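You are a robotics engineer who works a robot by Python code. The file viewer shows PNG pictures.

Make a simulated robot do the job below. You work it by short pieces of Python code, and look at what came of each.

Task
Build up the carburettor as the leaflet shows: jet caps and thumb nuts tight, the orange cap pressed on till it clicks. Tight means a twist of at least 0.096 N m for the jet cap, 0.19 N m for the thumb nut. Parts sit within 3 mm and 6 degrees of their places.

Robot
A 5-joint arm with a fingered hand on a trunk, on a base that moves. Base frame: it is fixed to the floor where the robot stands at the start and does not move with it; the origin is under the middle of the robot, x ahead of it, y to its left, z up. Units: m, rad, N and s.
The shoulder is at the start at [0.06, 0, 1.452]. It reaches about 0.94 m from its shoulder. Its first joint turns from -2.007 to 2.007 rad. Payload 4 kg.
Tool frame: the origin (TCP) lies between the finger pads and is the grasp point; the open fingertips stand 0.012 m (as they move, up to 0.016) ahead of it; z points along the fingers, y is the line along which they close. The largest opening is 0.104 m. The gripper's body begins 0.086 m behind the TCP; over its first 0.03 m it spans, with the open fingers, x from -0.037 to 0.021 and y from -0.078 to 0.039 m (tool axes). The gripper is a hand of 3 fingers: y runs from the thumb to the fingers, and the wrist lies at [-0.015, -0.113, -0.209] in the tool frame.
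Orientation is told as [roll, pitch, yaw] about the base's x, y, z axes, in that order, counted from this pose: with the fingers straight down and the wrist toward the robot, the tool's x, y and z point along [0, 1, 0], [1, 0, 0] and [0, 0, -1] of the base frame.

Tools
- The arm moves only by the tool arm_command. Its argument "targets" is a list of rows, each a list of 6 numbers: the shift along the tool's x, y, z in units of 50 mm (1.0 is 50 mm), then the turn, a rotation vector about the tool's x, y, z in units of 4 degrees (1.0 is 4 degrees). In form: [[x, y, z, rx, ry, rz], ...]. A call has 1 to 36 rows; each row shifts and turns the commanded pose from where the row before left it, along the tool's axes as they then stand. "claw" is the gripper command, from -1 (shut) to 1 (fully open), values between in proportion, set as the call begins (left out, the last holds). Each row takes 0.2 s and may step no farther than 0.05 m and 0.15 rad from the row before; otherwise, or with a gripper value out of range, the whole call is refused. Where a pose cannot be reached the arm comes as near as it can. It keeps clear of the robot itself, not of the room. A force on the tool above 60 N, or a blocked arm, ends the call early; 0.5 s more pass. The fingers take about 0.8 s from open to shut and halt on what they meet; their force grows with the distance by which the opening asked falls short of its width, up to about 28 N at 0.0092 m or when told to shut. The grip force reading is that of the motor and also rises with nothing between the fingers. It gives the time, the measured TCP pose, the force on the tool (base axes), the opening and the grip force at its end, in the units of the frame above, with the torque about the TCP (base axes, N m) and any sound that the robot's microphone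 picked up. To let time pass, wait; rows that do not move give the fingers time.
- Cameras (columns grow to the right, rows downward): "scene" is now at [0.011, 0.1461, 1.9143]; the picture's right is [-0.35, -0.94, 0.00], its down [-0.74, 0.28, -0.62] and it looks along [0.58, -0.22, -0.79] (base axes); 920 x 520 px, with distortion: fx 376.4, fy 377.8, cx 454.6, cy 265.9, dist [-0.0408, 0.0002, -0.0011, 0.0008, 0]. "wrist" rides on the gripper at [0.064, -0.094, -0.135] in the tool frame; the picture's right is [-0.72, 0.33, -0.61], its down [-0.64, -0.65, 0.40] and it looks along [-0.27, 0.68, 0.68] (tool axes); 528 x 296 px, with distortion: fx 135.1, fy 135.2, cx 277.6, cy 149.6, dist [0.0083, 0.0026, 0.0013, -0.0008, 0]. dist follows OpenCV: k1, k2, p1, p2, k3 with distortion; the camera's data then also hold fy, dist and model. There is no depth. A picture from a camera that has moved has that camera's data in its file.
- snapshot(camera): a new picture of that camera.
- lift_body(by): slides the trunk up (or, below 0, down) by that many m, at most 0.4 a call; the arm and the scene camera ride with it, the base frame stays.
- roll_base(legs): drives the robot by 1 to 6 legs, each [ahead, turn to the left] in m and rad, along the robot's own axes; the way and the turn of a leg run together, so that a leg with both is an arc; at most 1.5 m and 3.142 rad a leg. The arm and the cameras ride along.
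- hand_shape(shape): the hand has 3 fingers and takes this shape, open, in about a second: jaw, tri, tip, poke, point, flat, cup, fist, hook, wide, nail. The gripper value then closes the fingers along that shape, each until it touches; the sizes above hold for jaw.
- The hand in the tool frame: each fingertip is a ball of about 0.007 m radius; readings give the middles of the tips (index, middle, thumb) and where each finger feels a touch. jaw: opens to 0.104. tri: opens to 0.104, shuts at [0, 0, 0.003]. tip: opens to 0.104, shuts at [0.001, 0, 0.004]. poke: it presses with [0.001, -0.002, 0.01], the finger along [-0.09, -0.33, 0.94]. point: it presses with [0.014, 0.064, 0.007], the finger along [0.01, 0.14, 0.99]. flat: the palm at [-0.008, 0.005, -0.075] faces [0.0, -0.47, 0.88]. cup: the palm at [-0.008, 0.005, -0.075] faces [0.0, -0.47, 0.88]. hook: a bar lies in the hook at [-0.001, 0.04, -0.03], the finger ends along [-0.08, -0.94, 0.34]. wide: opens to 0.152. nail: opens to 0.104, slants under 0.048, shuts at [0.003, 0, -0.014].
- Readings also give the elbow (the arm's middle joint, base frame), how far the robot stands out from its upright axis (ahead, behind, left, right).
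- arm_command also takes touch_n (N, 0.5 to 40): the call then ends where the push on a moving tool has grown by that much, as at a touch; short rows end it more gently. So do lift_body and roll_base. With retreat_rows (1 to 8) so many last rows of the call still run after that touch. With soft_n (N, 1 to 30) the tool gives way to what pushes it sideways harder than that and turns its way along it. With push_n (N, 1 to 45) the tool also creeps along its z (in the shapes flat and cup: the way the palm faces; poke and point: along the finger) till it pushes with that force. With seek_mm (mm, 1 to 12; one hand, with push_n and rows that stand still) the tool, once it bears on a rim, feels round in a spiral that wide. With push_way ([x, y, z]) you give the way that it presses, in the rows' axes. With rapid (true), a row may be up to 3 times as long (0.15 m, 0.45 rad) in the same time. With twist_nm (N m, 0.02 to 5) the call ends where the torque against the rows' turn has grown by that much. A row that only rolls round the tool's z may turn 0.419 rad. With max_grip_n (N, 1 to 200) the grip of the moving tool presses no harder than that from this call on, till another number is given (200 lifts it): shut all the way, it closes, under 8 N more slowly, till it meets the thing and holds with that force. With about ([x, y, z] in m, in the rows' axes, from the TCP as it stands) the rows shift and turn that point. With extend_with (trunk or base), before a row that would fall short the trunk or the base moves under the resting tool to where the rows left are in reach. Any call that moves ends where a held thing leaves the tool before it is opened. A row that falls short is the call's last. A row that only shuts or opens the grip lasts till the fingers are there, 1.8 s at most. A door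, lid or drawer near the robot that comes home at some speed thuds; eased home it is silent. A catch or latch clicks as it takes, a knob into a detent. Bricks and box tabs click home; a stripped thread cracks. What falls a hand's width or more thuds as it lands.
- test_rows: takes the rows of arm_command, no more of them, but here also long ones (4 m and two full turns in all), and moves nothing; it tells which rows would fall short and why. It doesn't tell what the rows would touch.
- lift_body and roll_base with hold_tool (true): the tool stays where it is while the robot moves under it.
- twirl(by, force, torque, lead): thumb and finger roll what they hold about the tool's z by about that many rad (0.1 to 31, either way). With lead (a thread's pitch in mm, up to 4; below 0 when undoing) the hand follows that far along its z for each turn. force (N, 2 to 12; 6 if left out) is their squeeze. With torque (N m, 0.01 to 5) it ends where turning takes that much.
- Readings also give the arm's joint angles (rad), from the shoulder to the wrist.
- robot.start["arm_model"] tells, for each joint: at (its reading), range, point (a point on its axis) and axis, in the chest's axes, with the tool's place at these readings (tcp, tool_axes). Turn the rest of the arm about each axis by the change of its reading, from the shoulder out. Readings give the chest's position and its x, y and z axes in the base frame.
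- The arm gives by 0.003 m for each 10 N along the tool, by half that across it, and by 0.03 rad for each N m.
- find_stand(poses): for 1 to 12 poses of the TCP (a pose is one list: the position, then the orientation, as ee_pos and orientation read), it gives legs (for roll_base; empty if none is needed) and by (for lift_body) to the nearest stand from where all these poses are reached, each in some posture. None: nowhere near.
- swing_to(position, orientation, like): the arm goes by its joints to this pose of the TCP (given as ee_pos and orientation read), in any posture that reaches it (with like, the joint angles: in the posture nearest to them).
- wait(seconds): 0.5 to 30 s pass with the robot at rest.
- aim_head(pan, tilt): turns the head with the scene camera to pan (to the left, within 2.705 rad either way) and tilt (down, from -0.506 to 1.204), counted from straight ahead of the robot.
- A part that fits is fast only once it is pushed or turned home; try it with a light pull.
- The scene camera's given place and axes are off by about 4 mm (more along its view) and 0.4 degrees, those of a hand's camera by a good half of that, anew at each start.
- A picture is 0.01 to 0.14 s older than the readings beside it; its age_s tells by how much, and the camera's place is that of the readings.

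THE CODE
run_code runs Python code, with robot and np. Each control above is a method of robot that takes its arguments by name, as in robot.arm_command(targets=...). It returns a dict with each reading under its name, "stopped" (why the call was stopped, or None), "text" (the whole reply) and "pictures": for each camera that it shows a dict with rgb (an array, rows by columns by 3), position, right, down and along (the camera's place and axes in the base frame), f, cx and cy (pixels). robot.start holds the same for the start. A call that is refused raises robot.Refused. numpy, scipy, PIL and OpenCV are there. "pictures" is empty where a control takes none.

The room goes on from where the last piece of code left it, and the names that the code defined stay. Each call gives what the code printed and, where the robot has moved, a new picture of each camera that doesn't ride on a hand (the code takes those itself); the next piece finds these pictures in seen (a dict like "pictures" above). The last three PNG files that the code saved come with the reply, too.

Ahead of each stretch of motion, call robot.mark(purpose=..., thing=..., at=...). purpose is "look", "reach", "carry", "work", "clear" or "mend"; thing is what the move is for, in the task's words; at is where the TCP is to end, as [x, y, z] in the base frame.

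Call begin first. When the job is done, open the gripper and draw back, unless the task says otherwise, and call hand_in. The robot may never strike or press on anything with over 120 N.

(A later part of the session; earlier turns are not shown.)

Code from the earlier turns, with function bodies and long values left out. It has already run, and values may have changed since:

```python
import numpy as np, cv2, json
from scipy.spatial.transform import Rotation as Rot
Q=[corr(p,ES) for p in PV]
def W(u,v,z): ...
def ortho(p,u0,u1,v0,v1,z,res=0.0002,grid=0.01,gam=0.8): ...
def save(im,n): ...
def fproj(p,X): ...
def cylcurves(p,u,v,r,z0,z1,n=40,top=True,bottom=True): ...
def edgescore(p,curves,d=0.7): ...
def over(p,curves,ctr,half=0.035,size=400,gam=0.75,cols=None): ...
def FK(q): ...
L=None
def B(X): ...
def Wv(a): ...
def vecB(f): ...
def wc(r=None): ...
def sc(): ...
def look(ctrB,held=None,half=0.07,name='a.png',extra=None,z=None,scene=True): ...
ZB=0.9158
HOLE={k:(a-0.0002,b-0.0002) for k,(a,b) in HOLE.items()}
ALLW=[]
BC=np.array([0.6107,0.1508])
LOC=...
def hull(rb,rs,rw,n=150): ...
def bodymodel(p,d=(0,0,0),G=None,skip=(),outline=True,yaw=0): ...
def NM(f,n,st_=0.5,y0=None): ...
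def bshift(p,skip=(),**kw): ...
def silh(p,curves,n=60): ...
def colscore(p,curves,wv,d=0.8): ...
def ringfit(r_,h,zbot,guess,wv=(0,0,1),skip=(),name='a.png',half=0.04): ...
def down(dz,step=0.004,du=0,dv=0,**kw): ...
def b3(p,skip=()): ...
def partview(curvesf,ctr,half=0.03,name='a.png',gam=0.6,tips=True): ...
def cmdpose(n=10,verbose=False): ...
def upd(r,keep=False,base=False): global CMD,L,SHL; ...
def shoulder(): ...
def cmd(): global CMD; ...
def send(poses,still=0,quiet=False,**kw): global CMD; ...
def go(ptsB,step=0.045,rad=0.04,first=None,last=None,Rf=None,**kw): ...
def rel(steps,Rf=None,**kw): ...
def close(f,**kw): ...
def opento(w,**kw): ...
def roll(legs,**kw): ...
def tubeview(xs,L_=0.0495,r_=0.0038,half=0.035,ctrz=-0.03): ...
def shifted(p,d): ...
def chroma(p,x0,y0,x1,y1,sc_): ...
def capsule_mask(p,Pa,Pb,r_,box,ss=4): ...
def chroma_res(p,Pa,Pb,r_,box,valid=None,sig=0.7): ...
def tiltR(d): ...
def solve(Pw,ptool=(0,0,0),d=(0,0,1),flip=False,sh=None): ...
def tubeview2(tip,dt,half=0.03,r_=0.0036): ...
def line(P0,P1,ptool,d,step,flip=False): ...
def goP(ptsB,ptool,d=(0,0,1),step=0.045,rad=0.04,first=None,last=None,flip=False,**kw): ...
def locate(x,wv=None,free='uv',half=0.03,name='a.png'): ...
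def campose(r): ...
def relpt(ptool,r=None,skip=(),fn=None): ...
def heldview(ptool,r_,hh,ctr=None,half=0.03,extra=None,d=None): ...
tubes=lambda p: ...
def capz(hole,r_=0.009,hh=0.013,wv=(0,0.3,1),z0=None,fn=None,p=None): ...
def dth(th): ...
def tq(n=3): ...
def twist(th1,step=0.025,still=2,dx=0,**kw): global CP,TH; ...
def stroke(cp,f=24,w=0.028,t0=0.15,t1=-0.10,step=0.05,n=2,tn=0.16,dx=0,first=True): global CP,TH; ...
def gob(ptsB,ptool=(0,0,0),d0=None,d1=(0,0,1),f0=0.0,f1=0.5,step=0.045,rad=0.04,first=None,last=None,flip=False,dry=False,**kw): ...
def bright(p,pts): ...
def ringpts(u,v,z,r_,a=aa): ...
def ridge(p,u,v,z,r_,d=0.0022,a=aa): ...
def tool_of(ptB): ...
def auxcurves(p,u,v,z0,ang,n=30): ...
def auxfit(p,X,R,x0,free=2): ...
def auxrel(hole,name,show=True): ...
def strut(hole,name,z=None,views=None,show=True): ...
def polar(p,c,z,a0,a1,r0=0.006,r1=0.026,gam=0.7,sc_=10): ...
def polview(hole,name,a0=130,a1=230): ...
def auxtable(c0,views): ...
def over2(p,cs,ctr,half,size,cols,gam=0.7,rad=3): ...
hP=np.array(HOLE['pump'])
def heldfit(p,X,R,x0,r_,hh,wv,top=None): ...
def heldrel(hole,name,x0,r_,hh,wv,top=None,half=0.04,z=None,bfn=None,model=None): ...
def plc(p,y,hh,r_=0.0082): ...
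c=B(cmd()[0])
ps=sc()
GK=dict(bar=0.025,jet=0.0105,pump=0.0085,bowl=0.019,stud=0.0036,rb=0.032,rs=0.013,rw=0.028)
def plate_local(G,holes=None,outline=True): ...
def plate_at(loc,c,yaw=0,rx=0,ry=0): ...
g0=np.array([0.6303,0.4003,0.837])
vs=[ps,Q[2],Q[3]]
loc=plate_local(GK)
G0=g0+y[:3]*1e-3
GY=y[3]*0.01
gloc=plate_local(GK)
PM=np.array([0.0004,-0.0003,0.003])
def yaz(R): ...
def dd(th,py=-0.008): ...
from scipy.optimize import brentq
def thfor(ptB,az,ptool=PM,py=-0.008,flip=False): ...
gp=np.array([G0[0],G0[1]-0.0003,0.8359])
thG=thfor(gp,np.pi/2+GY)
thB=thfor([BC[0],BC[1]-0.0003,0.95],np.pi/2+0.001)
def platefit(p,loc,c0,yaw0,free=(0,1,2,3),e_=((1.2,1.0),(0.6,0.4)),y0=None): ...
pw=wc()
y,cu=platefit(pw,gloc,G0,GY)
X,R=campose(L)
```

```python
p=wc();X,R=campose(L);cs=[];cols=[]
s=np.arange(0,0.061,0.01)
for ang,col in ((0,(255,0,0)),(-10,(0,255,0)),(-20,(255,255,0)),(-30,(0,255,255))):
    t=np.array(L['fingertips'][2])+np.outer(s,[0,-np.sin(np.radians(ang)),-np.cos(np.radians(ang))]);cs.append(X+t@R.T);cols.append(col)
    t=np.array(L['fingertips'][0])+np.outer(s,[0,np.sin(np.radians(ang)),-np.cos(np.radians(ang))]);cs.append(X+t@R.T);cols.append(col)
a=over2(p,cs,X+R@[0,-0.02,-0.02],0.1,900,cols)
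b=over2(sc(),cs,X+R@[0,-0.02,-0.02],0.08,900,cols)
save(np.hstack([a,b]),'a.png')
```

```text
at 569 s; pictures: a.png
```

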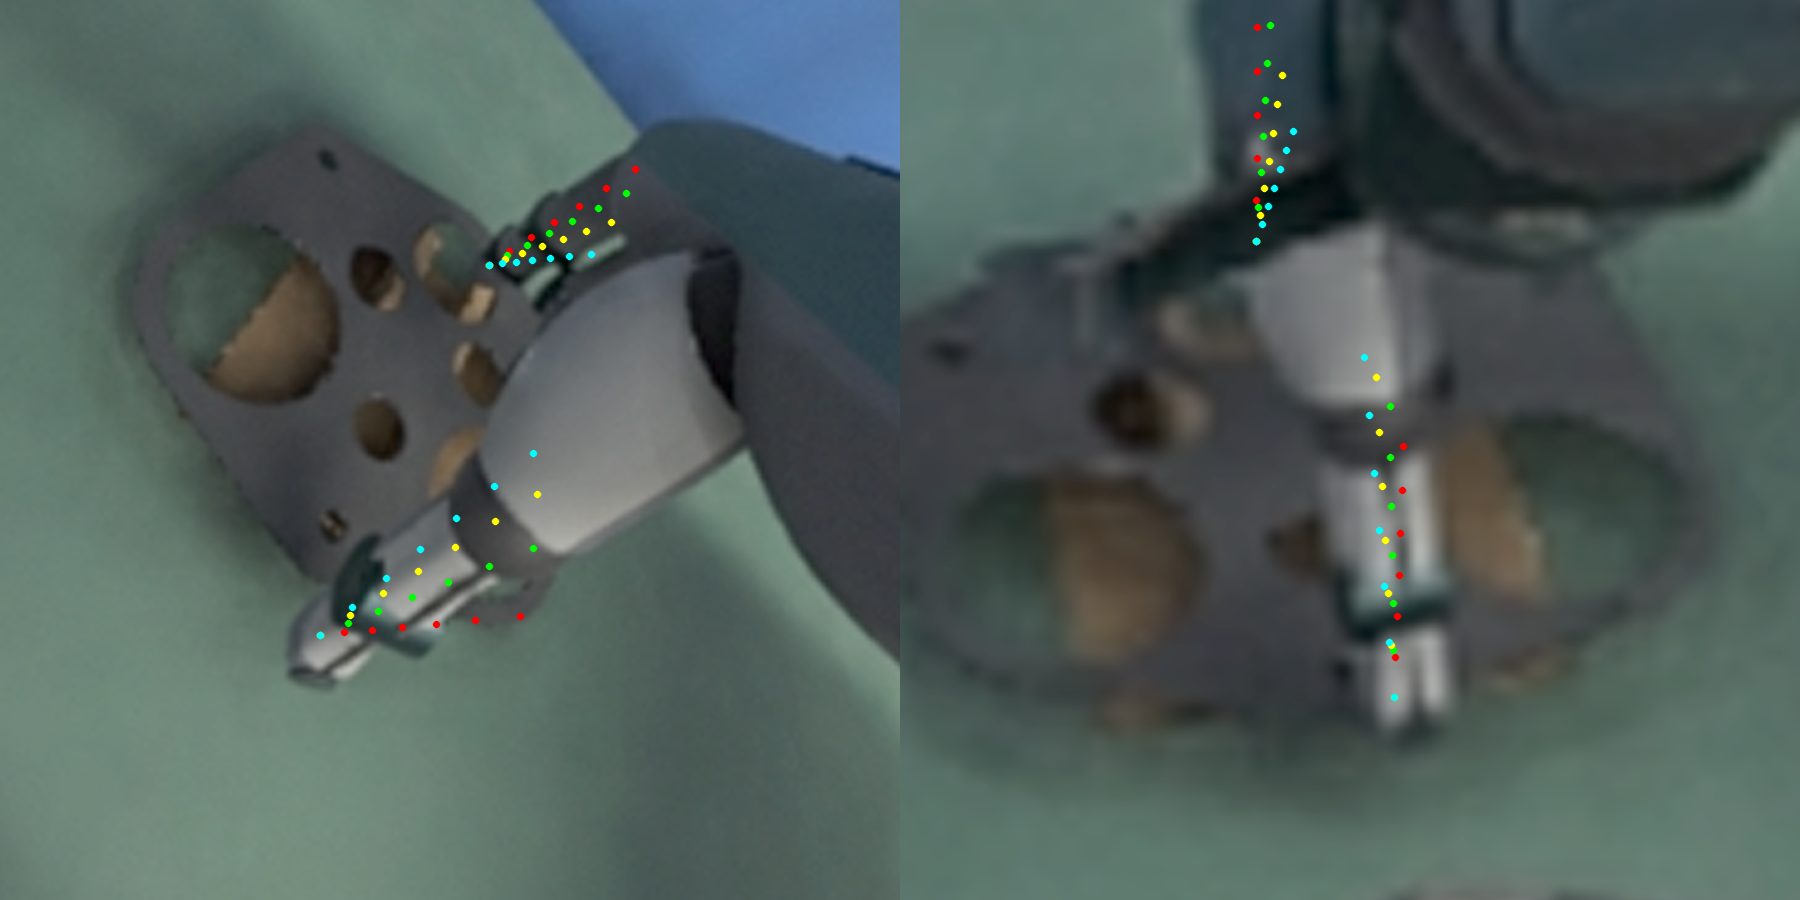

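```python
goP([[gp[0],gp[1]+0.0003,0.8354]],PM,d=dd(thG),step=0.01,touch_n=2.5)
if L['stopped'] is None:
    close(8)
pw=wc();y,cu=platefit(pw,gloc,G0,GY);print(y)
X,R=campose(L);print('pinch mid rel gasket',(B(X+R@PM)-G0)*1000-y[:3],'yaw rel',np.degrees(yaz(R)-np.pi/2-GY-y[3]*0.01))
partview(lambda q:plate_at(gloc,G0,GY),G0+[0,0.01,0],0.085)
```

```text
t=569.8 tcp=[631.3 400.6 838.9] ori=[-0.075, -0.01, 0.283] F=[ 0.2 -0.1  0.2] T=[0.01, 0.0, 0.01] w=0.0987 g=0.0 stop=None 
   rows 4 pose [631.2 400.9 838.5] cmd [630.4 400.7 838.4] meanF  tips [[0.0001, 0.0588, 0.0023], [-0.0087, -0.0036, -0.0466], [0.0002, -0.0593, 0.0016]]
t=571.1 tcp=[631.1 400.5 839.2] ori=[-0.077, -0.011, 0.283] F=[ 0.2 -0.5 -0.2] T=[0.01, -0.01, 0.0] w=0.0889 g=8.2 stop=None {'touch': [[0.0, 0.046, 0.0014], None, [0.0012, -0.0457, 0.0007]]}
   rows 1 pose [631.  400.7 838.8] cmd [630.4 400.7 838.4] meanF [-0.  -0.   0.3] tips [[-0.0005, 0.0512, 0.004], [-0.0094, -0.0033, -0.0533], [-0.0004, -0.0521, 0.0029]]
[ 1.0005  2.0476 -0.0026 -0.8943  0.      0.    ]
pinch mid rel gasket [-0.4763 -1.8227 -1.263 ] yaw rel 0.3687777274402666
at 571 s; pictures: scene, a.png
```

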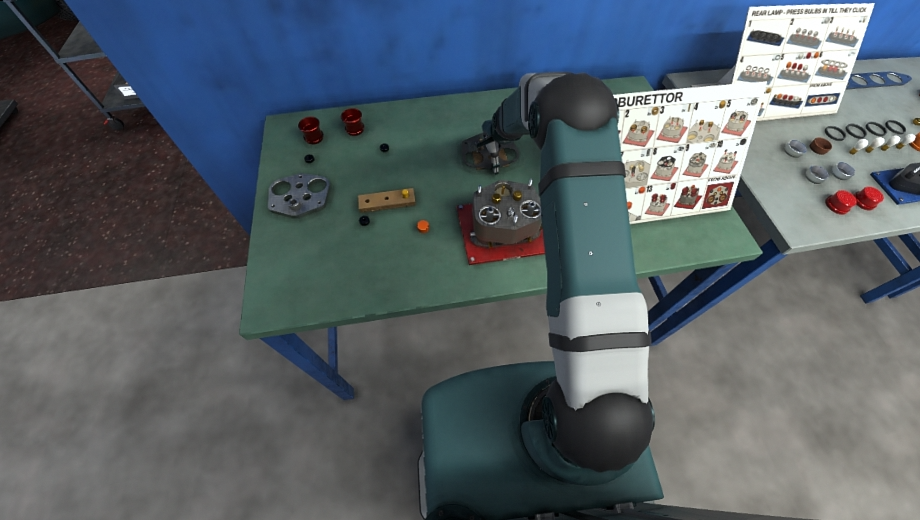

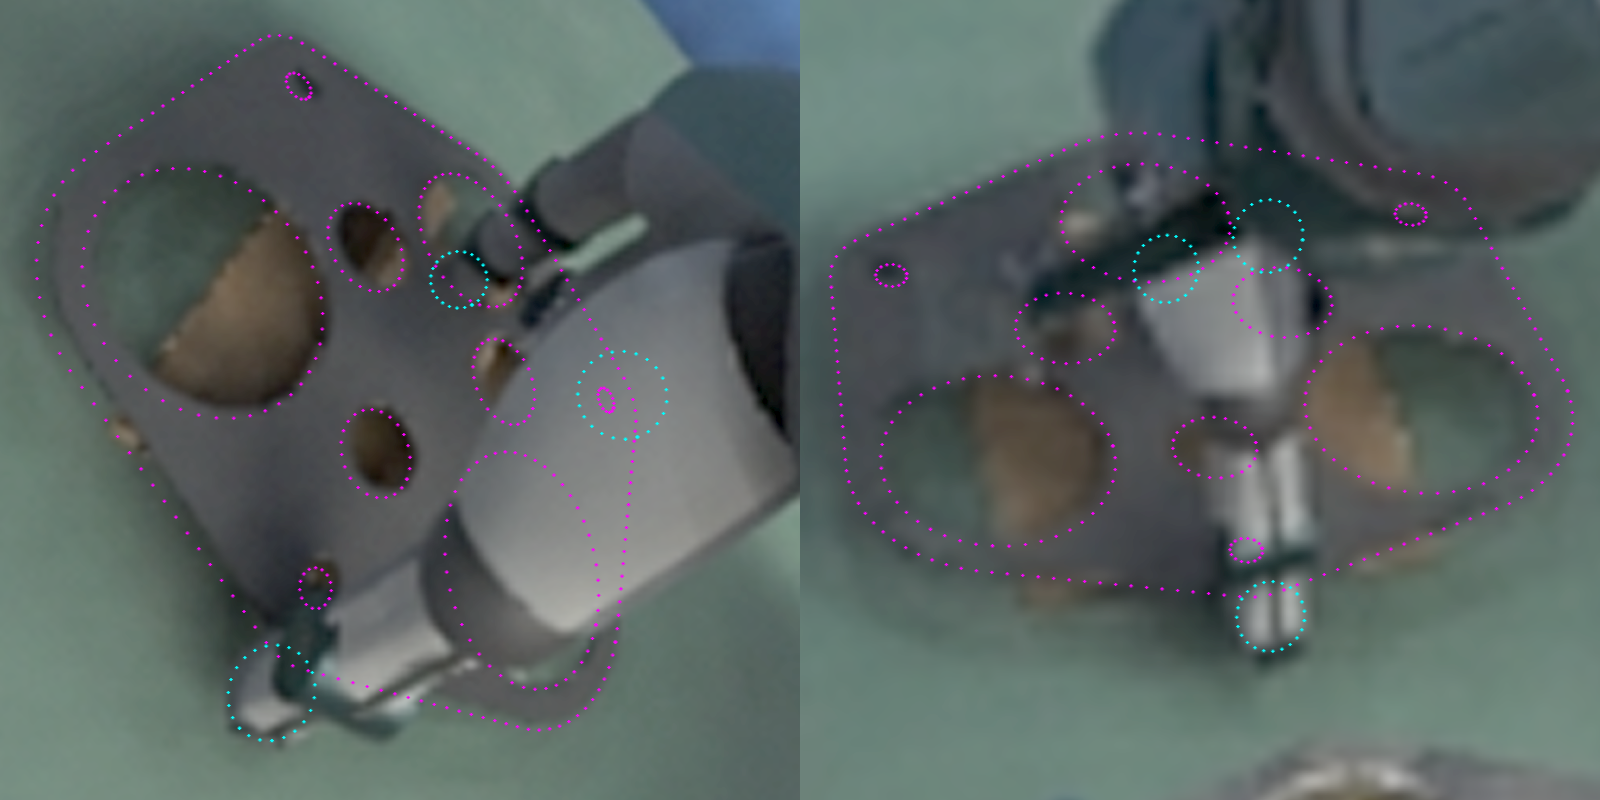

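```python
robot.mark(purpose='carry',thing='gasket',at=W(*BC,0.922).tolist())
goP([[gp[0],gp[1]+0.0003,0.90]],PM,d=dd(thG),first=0.006,step=0.025)
def held_plate(loc,r=None,zoff=0.0015,y0=None,free=(0,1,2,3,4,5),ctr=(0,0)):
    "fit the held plate in the wrist picture; gives its bench pose by that picture's camera pose, and its pose in the tool"
    r=r or L;p=wc(r);X,R=campose(r);c0=B(X+R@PM)+[ctr[0],ctr[1],zoff];yaw0=yaz(R)-np.pi/2
    y,cu=platefit(p,loc,c0,yaw0,free=(0,1,2,3),y0=y0)
    y,cu=platefit(p,loc,c0,yaw0,free=free,y0=y,e_=((1.0,0.8),(0.6,0.4),(0.6,0.3)))
    c=c0+y[:3]*1e-3;Rb=Rot.from_euler('xyz',[y[4]*0.01,y[5]*0.01,yaw0+y[3]*0.01]).as_matrix()
    Mw=np.array([Wv(e)-Wv([0,0,0]) for e in np.eye(3)]).T
    return c,Rb,R.T@(Wv(c)-X),R.T@Mw@Rb,cu
for r in (ALLW[-2],L):
    c,Rb,tg,Rg,cu=held_plate(gloc,r,ctr=(0.0005,0.0018));print(r['time'],c*1000,np.degrees(Rot.from_matrix(Rb).as_euler('xyz')),tg*1000)
save(np.hstack([over(q,cu,Wv(c+[0,0.01,0]),0.085,800,gam=0.7) for q in (wc(),sc())]),'a.png')
```

```text
t=572.5 tcp=[630.9 399.2 904.5] ori=[-0.077, -0.011, 0.283] F=[ 0.3 -0.2 -0.3] T=[0.01, -0.02, 0.01] w=0.0888 g=8.3 stop=None {'touch': [[-0.0002, 0.0473, 0.0037], None, [0.0008, -0.0459, 0.0011]]}
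   rows 5 pose [630.4 399.7 904. ] cmd [630.4 400.7 903. ] meanF  tips [[-0.0005, 0.0512, 0.004], [-0.0086, -0.002, -0.0587], [-0.0004, -0.0521, 0.0029]]
571.1 [631.0661 402.0724 837.2534] [-0.4773  0.444  -0.2144] [-0.0118  1.1644  1.2647]
572.5 [630.1126 402.6148 900.114 ] [-0.2857 -0.0834 -0.7703] [0.1225 2.2957 3.422 ]
at 572 s; pictures: scene, a.png
```

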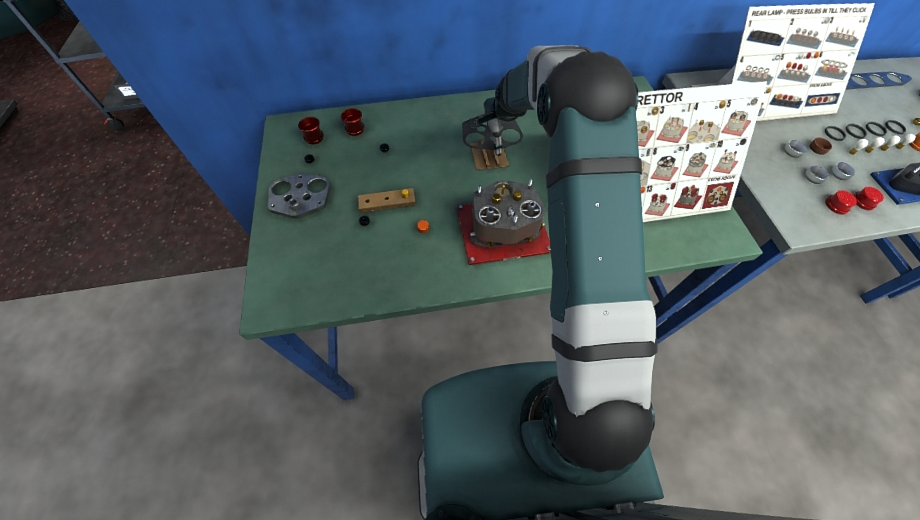

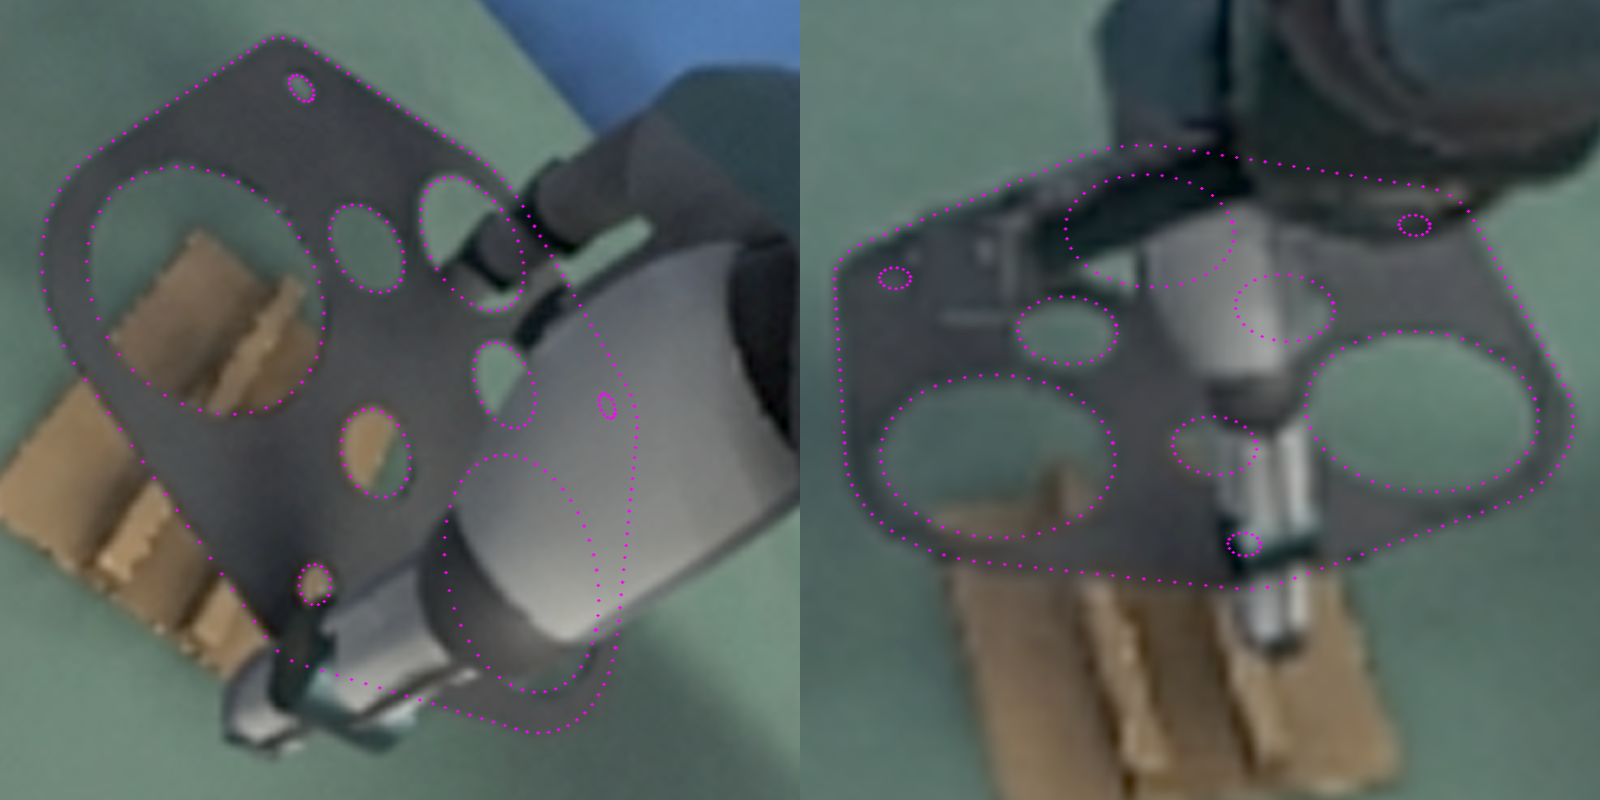

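```python
thB=thfor([BC[0],BC[1]-0.0012,0.95],np.radians(90.7))
gob([[gp[0],gp[1]-0.005,0.955],[0.622,0.30,0.97],[BC[0],BC[1]-0.001,0.97],[BC[0],BC[1]-0.001,0.9485]],PM,d1=dd(thB),f1=1.0,first=0.012,last=0.006,step=0.03,rad=0.025,still=1)
def bodylow(p,d=(0,0,0)):
    "features of the body that show past a held plate: the studs"
    out=[]
    for n in('studL','studR','studF'): out+=cylcurves(p,HOLE[n][0]+d[0],HOLE[n][1]+d[1],0.003,ZB+d[2],0.9446+d[2],n=10,bottom=False)
    return out
c,Rb,tg,Rg,cu=held_plate(gloc,ctr=(0.0,0.002),zoff=0.0);print(c*1000,np.degrees(Rot.from_matrix(Rb).as_euler('xyz')),tg*1000,BC)
save(np.hstack([over(q,cu+bodymodel(q)+bodylow(q),Wv(c+[0,0.01,-0.01]),0.09,950,gam=0.7,cols=[(0,255,255)]*len(cu)+[(255,0,255)]*40) for q in (wc(),sc())]),'a.png')
```

```text
t=575.5 tcp=[609.4 149.9 950.5] ori=[-0.096, -0.005, 0.297] F=[ 0.2 -0.4 -0.1] T=[-0.02, 0.01, -0.01] w=0.0888 g=7.5 stop=None {'touch': [[0.0001, 0.0474, 0.0036], None, [0.0015, -0.0456, 0.0014]]}
   rows 14 pose [610.1 149.5 951.1] cmd [610.8 150.1 951.5] meanF  tips [[-0.0005, 0.0512, 0.004], [-0.0086, -0.002, -0.0587], [-0.0004, -0.0521, 0.0029]]
[611.6284 150.1342 949.5687] [-1.0038 -0.7799  1.1066] [-0.6421  1.126   2.1092] [0.6107 0.1508]
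at 576 s; pictures: scene, a.png
```

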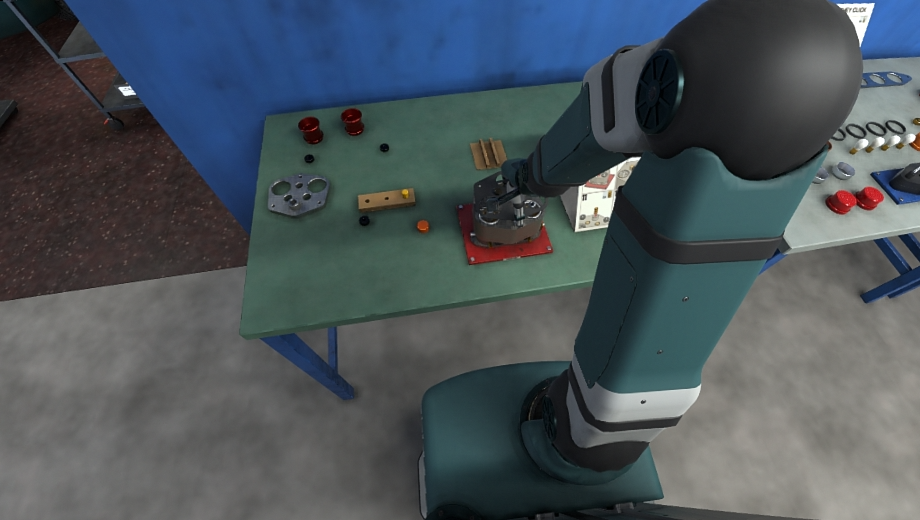

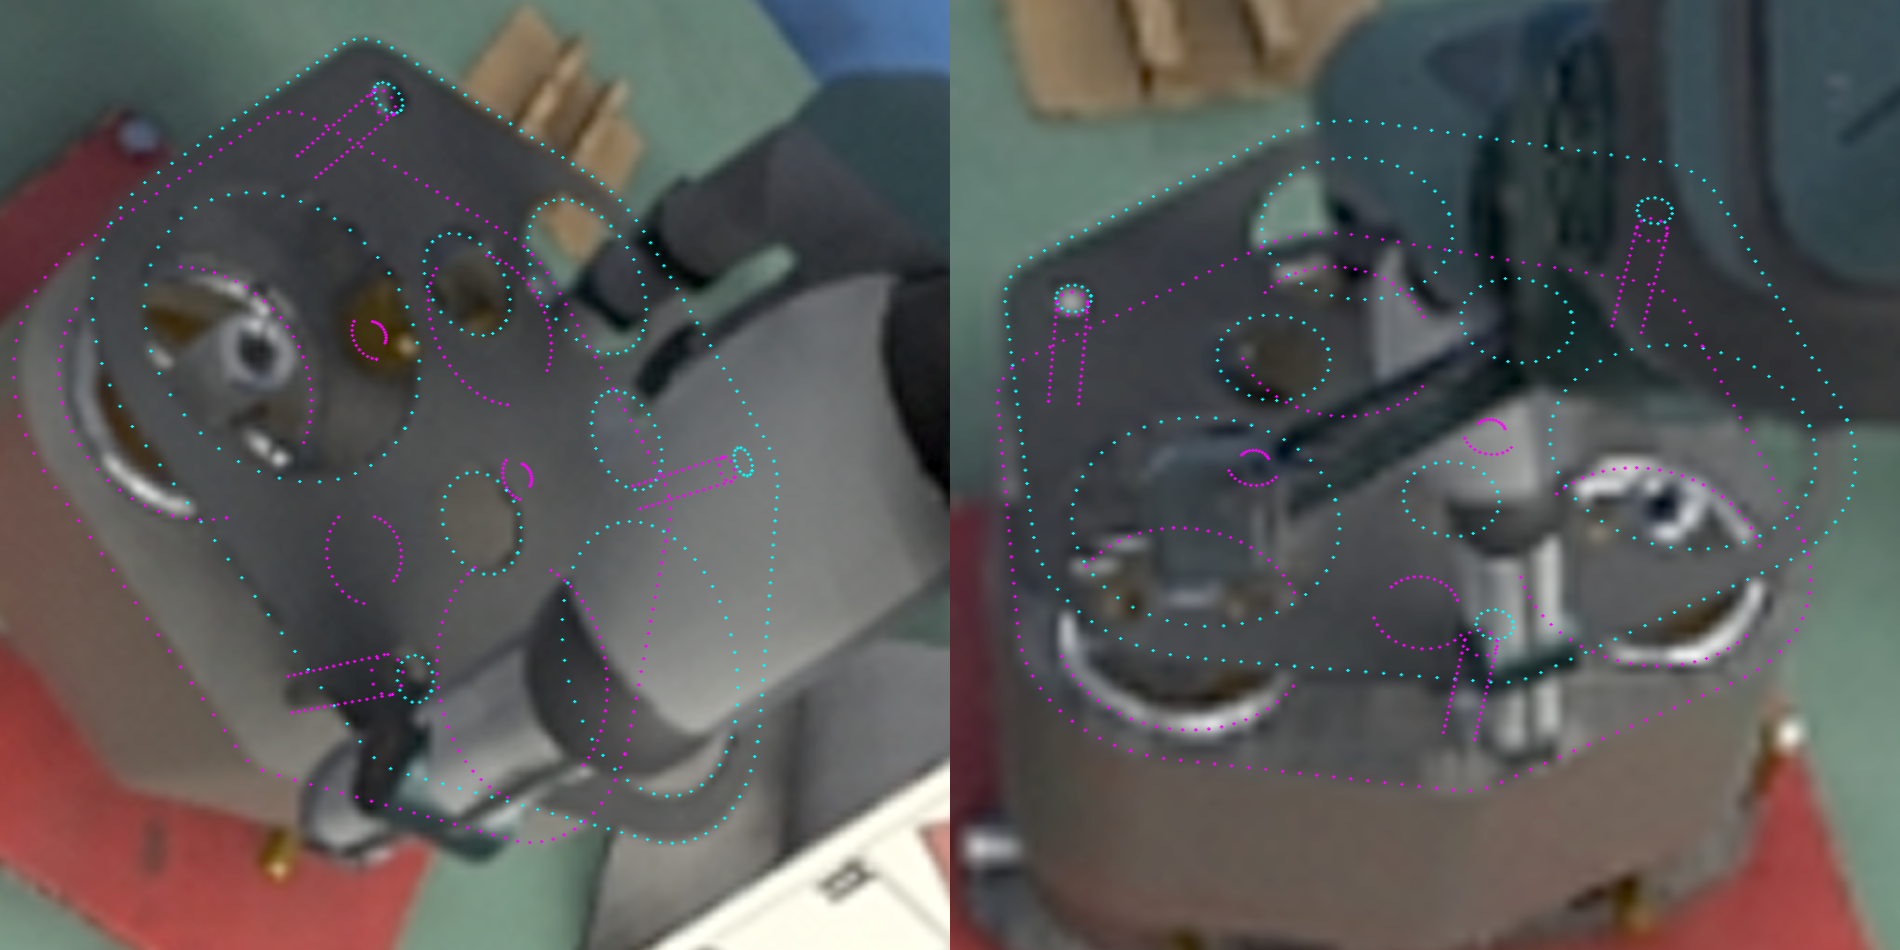

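```python
r1=[r for r in ALLW if abs(r['time']-572.5)<0.05][0]
c1,Rb1,tg1,Rg1,cu1=held_plate(gloc,r1,ctr=(0.0005,0.0018))
def plate_in_hand(loc,X,R,tg,Rg): return [X+(tg+np.c_[l,np.zeros(len(l))]@Rg.T)@R.T for l in loc]
ims=[]
for r in (r1,L):
    X,R=campose(r);p=wc(r);cu=plate_in_hand(gloc,X,R,tg1,Rg1)
    im=over(p,[c_[::3] for c_ in cu],X+R@[0,0.012,0],0.085,950,gam=0.7);ims.append(cv2.convertScaleAbs(im,alpha=1.6,beta=-60) if r is L else im)
save(np.hstack(ims),'a.png')
X,R=campose(L);Mw=np.array([Wv(e)-Wv([0,0,0]) for e in np.eye(3)]).T
print(B(X+R@tg1)*1000,np.degrees(Rot.from_matrix(Mw.T@R@Rg1).as_euler('xyz')))
# body seen in the wrist picture: only the uncovered parts
def vis(p,curves,cu):
    from matplotlib.path import Path
    return curves
def masked(p,curves,cover):
    polys=[fproj(p,c_).astype(np.float32) for c_ in cover];out=[]
    for c_ in curves:
        q=fproj(p,c_);ok=np.array([cv2.pointPolygonTest(polys[-1],tuple(map(float,a)),True)<-1.5 or any(cv2.pointPolygonTest(h_,tuple(map(float,a)),True)>1.5 for h_ in polys[:-1]) for a in q])
        idx=np.flatnonzero(ok)
        for seg in np.split(idx,np.flatnonzero(np.diff(idx)>1)+1):
            if len(seg)>=3: out.append(seg)
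            else: continue
            out[-1]=(c_,seg)
    return out
def bodyfit_masked(p,cover,n=2):
    base=bodymodel(p,skip=('jetL','jetR','pump'));m=masked(p,base,cover);cs=[c_[s_] for c_,s_ in m]
    f=lambda y,e:-edgescore(p,[c_+(Wv(np.r_[y[:2]*1e-3,y[2]*1e-3 if n>2 else 0])-Wv([0,0,0])) for c_ in cs],e)
    y=NM(lambda y:f(y,1.0),n,1.0);return NM(lambda y:f(y,0.6),n,0.3,y)
cu=plate_in_hand(gloc,X,R,tg1,Rg1);print('body wrist',bodyfit_masked(wc(),cu),bodyfit_masked(wc(),cu,3),'scene',bodyfit_masked(sc(),cu))
```

```text
[610.9784 151.2951 948.2125] [-0.5155 -1.2164  0.0511]
body wrist [-0.0247  0.7418] [ 0.6552  2.5882 -4.182 ] scene [-0.3863  0.0461]
at 576 s; pictures: a.png
```

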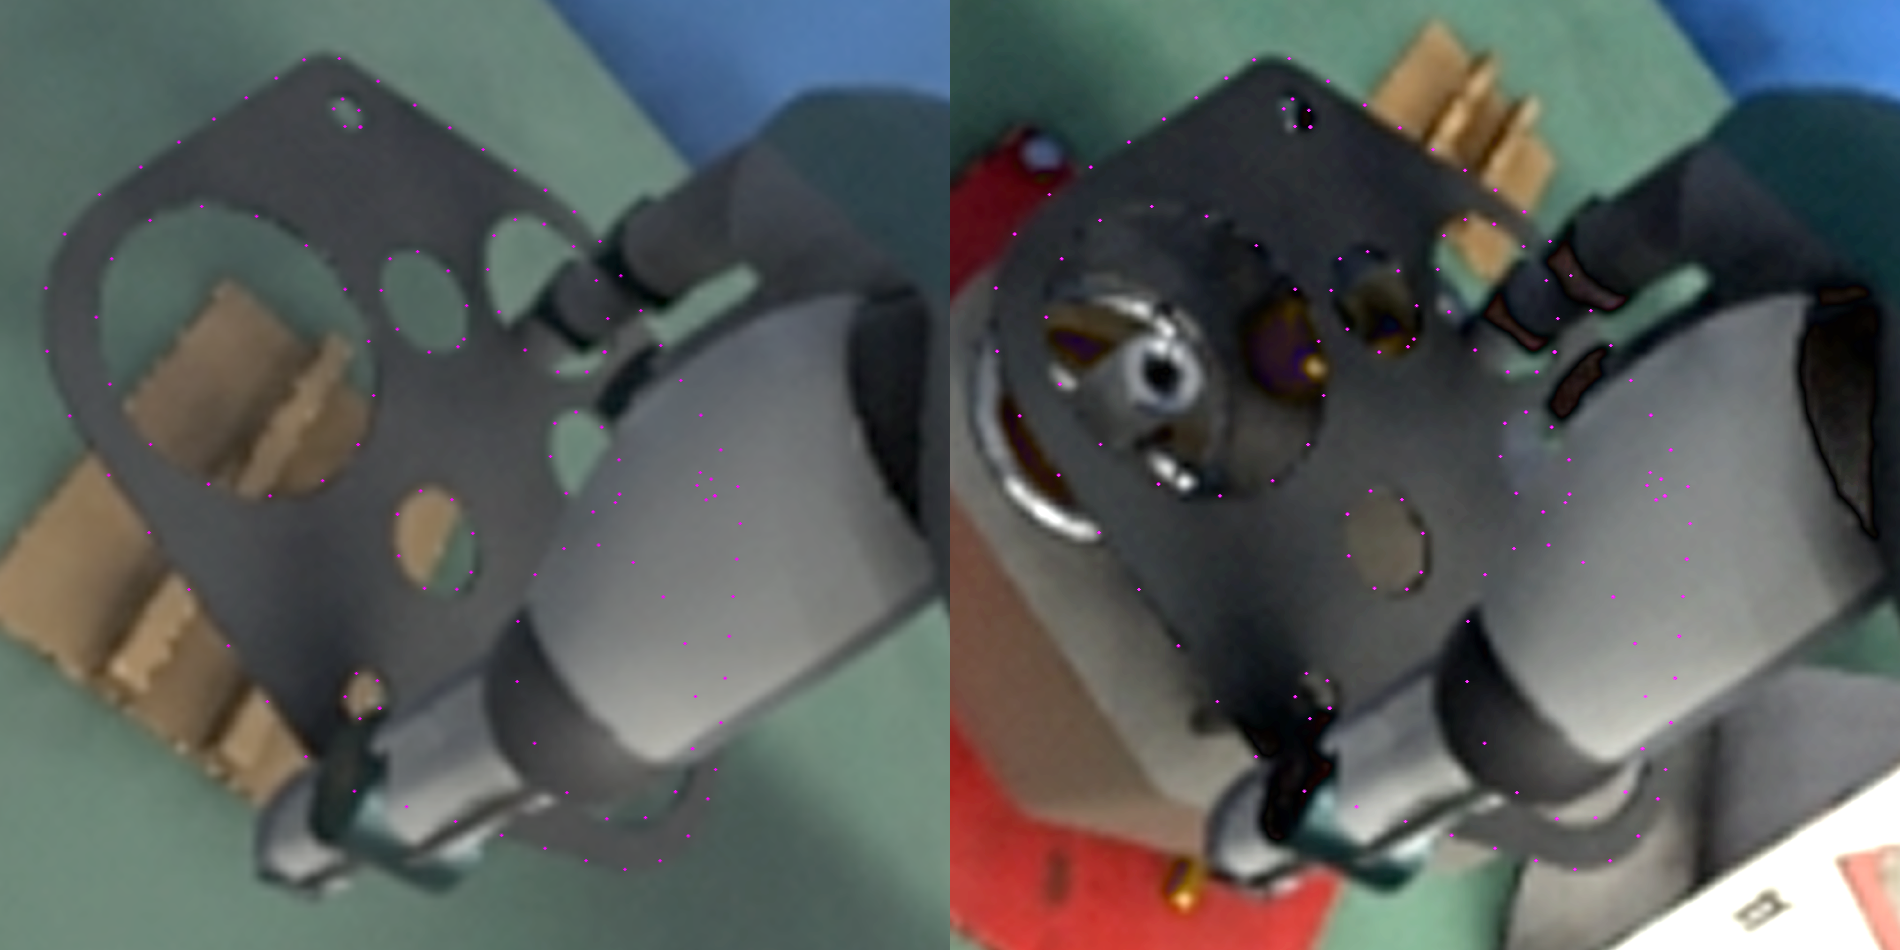

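```python
a=[BC[0]-0.0001,BC[1]-0.0009]
zs=np.array([946.5,945,943.5,942,940,937])*1e-3
send([solve(W(*a,z),PM,dd(thB)) for z in zs],touch_n=1.8)
X,R=campose(L);cu=plate_in_hand(gloc,X,R,tg1,Rg1);print(B(X+R@tg1)*1000)
save(np.hstack([over(q,[c_[::3] for c_ in cu],W(BC[0],BC[1]+0.012,0.935),0.09,950,gam=0.7) for q in (wc(),sc())]),'a.png')
```

```text
t=577.2 tcp=[611.2 150.3 940.4] ori=[-0.096, -0.005, 0.297] F=[ 0.7  0.2 -0.2] T=[0.01, 0.01, -0.01] w=0.0888 g=7.9 stop=None {'touch': [[-0.0002, 0.0476, 0.003], None, [-0.0002, -0.0466, 0.0007]]}
   rows 6 pose [611.  150.4 940.7] cmd [610.7 150.2 940. ] meanF  tips [[-0.0005, 0.0512, 0.004], [-0.0086, -0.002, -0.0587], [-0.0004, -0.0521, 0.0029]]
[610.9585 152.9401 937.5934]
at 577 s; pictures: scene, a.png
```

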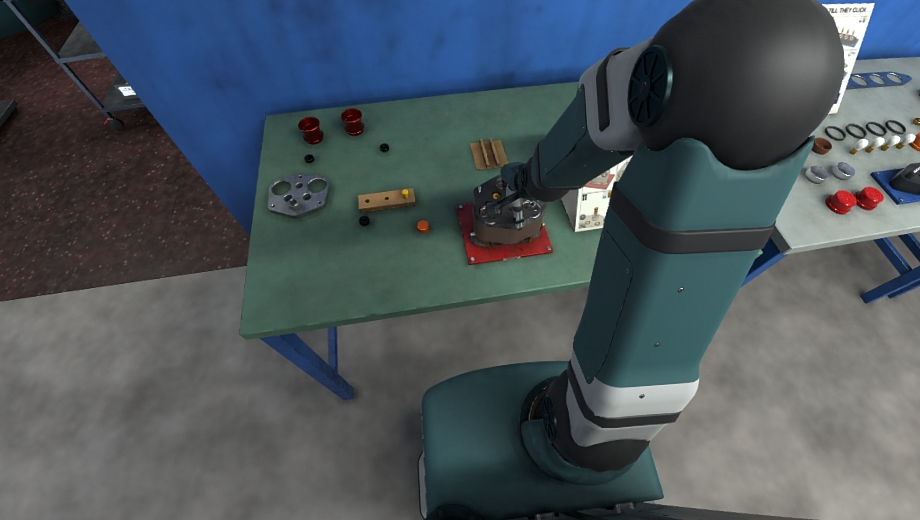

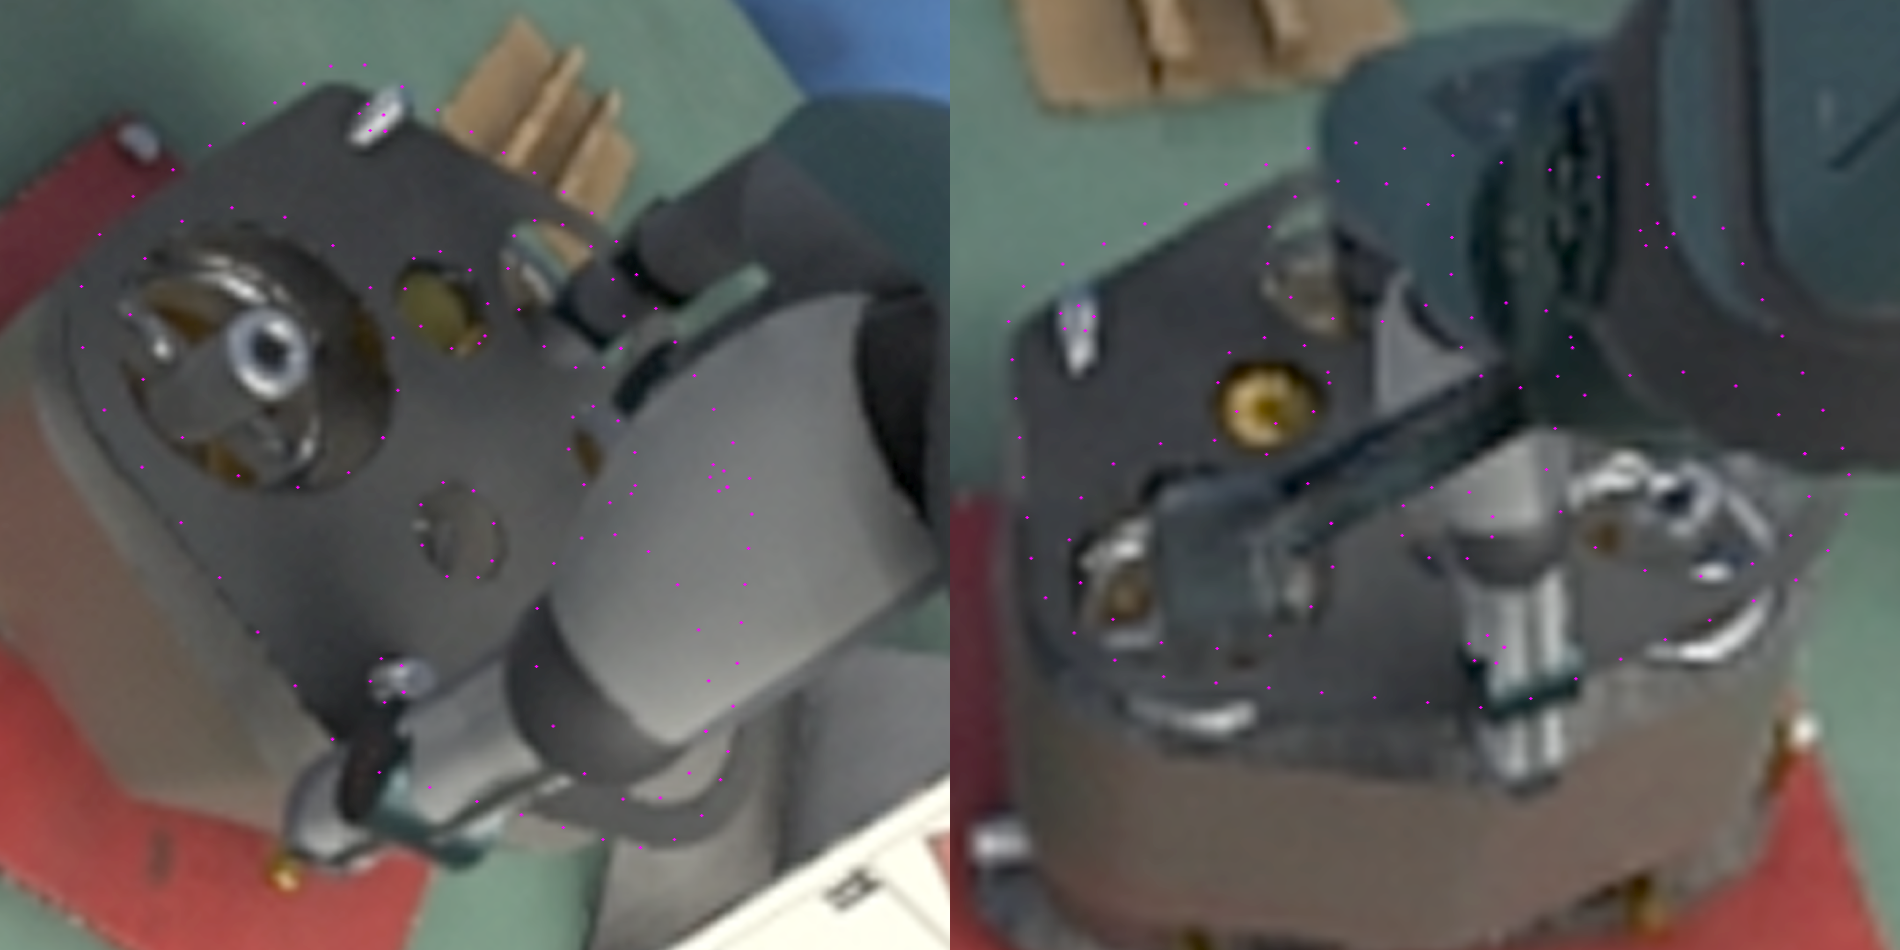

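```python
pw=wc();ps=sc();X,R=campose(L)
c0=B(X+R@tg1);y0=np.array([0,0,-1,0,-1,-10.])
res=[]
for p in (pw,ps):
    y,cu=platefit(p,gloc,c0,0.0,free=(0,1,3,5),y0=y0,e_=((1.2,1.0),(0.6,0.4),(0.6,0.3)))
    if p is pw: y,cu=platefit(p,gloc,c0,0.0,free=(0,1,2,3,4,5),y0=y,e_=((0.8,0.6),(0.6,0.3)))
    b=bodyfit_masked(p,cu);res.append((y,cu,b))
    print('plate',np.round(c0*1000+y[:3],1),np.round(np.degrees(y[3:]*0.01),2),'body',b)
    Rm=Rot.from_euler('xyz',[y[4]*0.01,y[5]*0.01,y[3]*0.01]).as_matrix()
    for n in('studL','studF','studR'): q=c0*1000+y[:3]+Rm@np.r_[np.array(LOC[n])*1000,0];print('  ',n,np.round(q-np.r_[(BC+LOC[n])*1000+b,0],2))
save(np.hstack([over(q,[c_[::2] for c_ in r_[1]]+bodylow(q,np.r_[r_[2]*1e-3,0]),W(BC[0],BC[1]+0.012,0.935),0.09,950,gam=0.7,cols=[(255,0,255)]*len(gloc)+[(0,255,255)]*20) for q,r_ in zip((pw,ps),res)]),'a.png')
save(np.hstack([over(q,[],W(*HOLE[n],0.94),0.014,450,gam=0.7) for q,n in ((pw,'studL'),(pw,'studF'),(ps,'studL'),(Q[2],'studL'))]),'b.png')
```

```text
plate [611.  152.2 938.2] [ 0.03 -0.6  -6.99] body [-0.2058  1.1839]
   studL [  0.99   0.23 930.5 ]
   studF [  0.49   0.27 938.52]
   studR [  0.13   0.29 944.62]
plate [612.5 149.4 936.6] [ 2.68 -0.57 -2.78] body [ 0.1337 -0.0986]
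   studL [ -0.84  -4.07 933.2 ]
   studF [  3.29  -1.25 936.93]
   studR [ -1.11   1.36 938.83]
at 577 s; pictures: a.png, b.png
```

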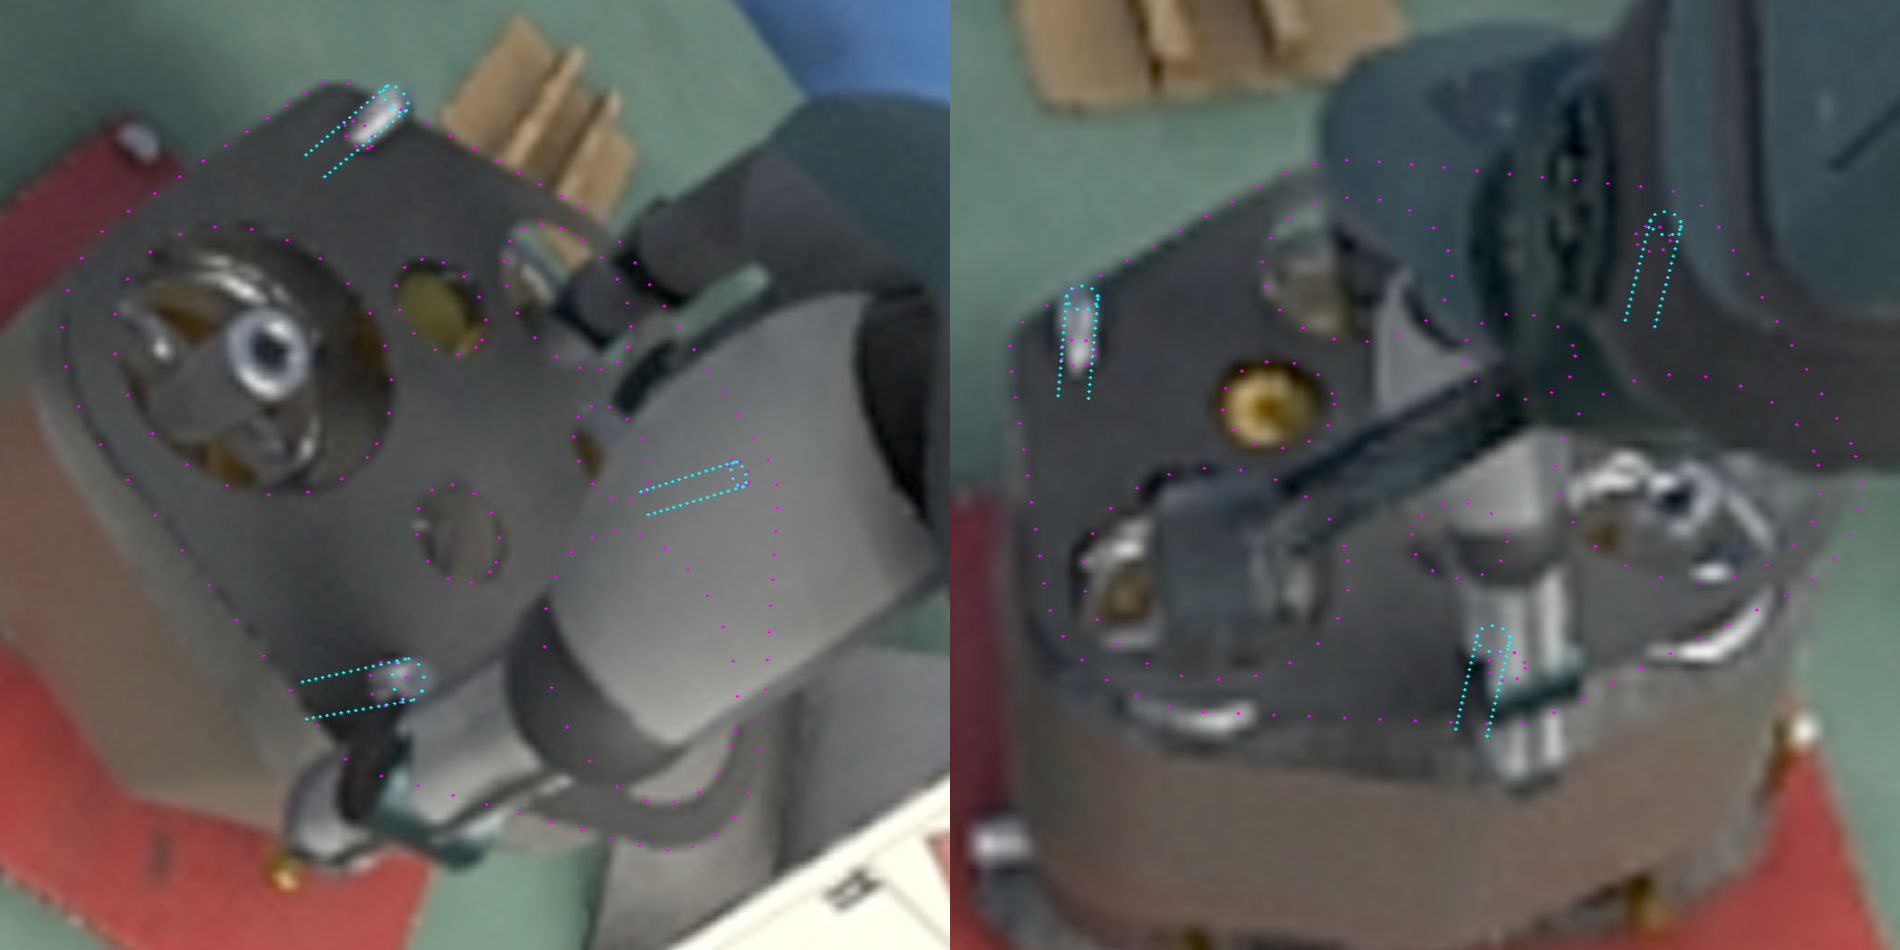

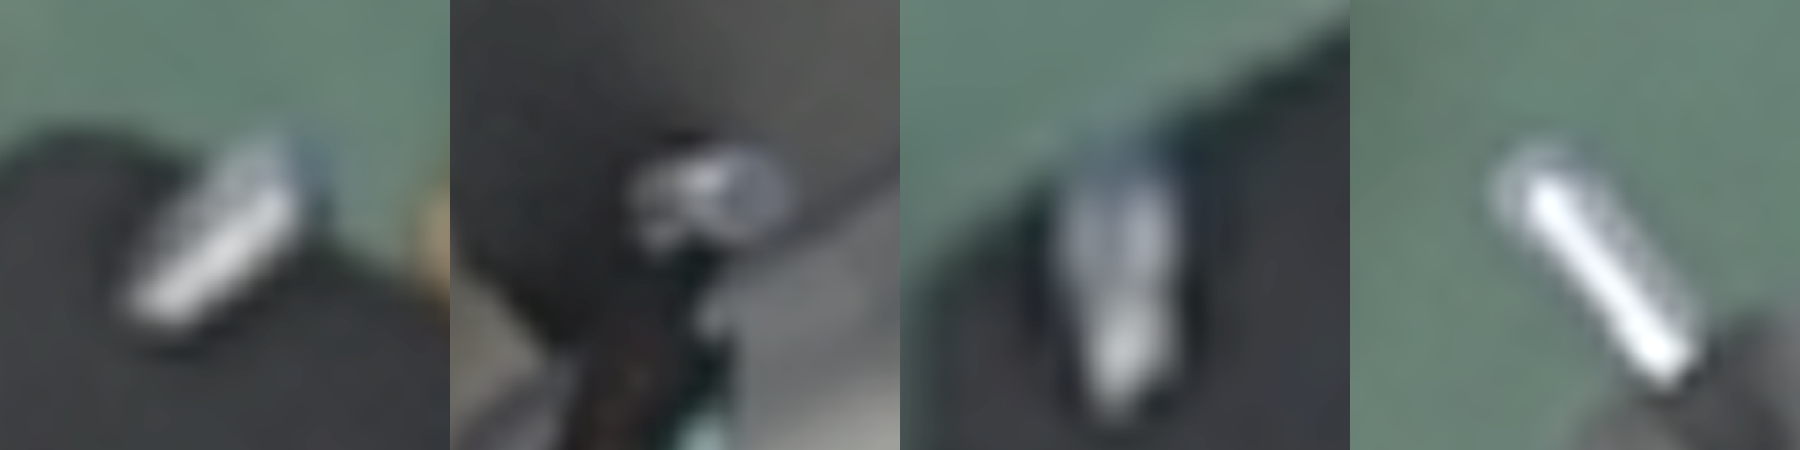

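```python
def gstate(y0,show=True):
    pw=wc();X,R=campose(L);c0=B(X+R@tg1)
    y,cu=platefit(pw,gloc,c0,0.0,free=(0,1,3,5),y0=y0,e_=((1.2,1.0),(0.6,0.4),(0.6,0.3)))
    y,cu=platefit(pw,gloc,c0,0.0,free=(0,1,2,3,4,5),y0=y,e_=((0.8,0.6),(0.6,0.3)))
    b=bodyfit_masked(pw,cu);print('plate',np.round(c0*1000+y[:3],1),np.round(np.degrees(y[3:]*0.01),2),'body',b)
    Rm=Rot.from_euler('xyz',[y[4]*0.01,y[5]*0.01,y[3]*0.01]).as_matrix()
    for n in('studL','studF','studR'): q=c0*1000+y[:3]+Rm@np.r_[np.array(LOC[n])*1000,0];print('  ',n,np.round(q-np.r_[(BC+LOC[n])*1000+b,0],2))
    save(np.hstack([over(q,[c_[::3] for c_ in cu],W(BC[0],BC[1]+0.012,0.935),0.09,950,gam=0.7) for q in (pw,sc())]),'a.png');return y
robot.mark(purpose='work',thing='gasket',at=W(*BC,0.922).tolist())
pts=[(1.3,0,0),(1.3,0.9,-0.6),(1.3,-0.9,-1.3),(1.1,0,-2.2)]
send([solve(W(a[0]+d[0]*1e-3,a[1]+d[1]*1e-3,0.937+d[2]*1e-3),PM,dd(thB)) for d in pts],still=2,touch_n=6)
yg=gstate(np.array([0,-0.7,0.5,0,-1,-13.]))
```

```text
t=578.6 tcp=[612.9 150.  937.7] ori=[-0.095, -0.005, 0.297] F=[ 0.  -1.3  0.1] T=[-0.01, 0.02, 0.01] w=0.0905 g=8.1 stop=None {'touch': [[0.0012, 0.0473, 0.0047], None, [-0.0004, -0.046, 0.0022]]}
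   rows 6 pose [612.7 149.6 937.4] cmd [611.8 150.2 937.8] meanF [-0.9 -0.5 -0.1] tips [[0.0002, 0.0518, 0.0042], [-0.0086, -0.002, -0.0587], [-0.0003, -0.051, 0.0045]]
plate [612.6 151.  934.3] [ 1.03 -1.02 -4.33] body [ 0.0063 -1.2827]
   studL [  1.13   0.44 928.92]
   studF [  2.49   1.5  934.94]
   studR [  0.78   2.51 937.67]
at 579 s; pictures: scene, a.png
```

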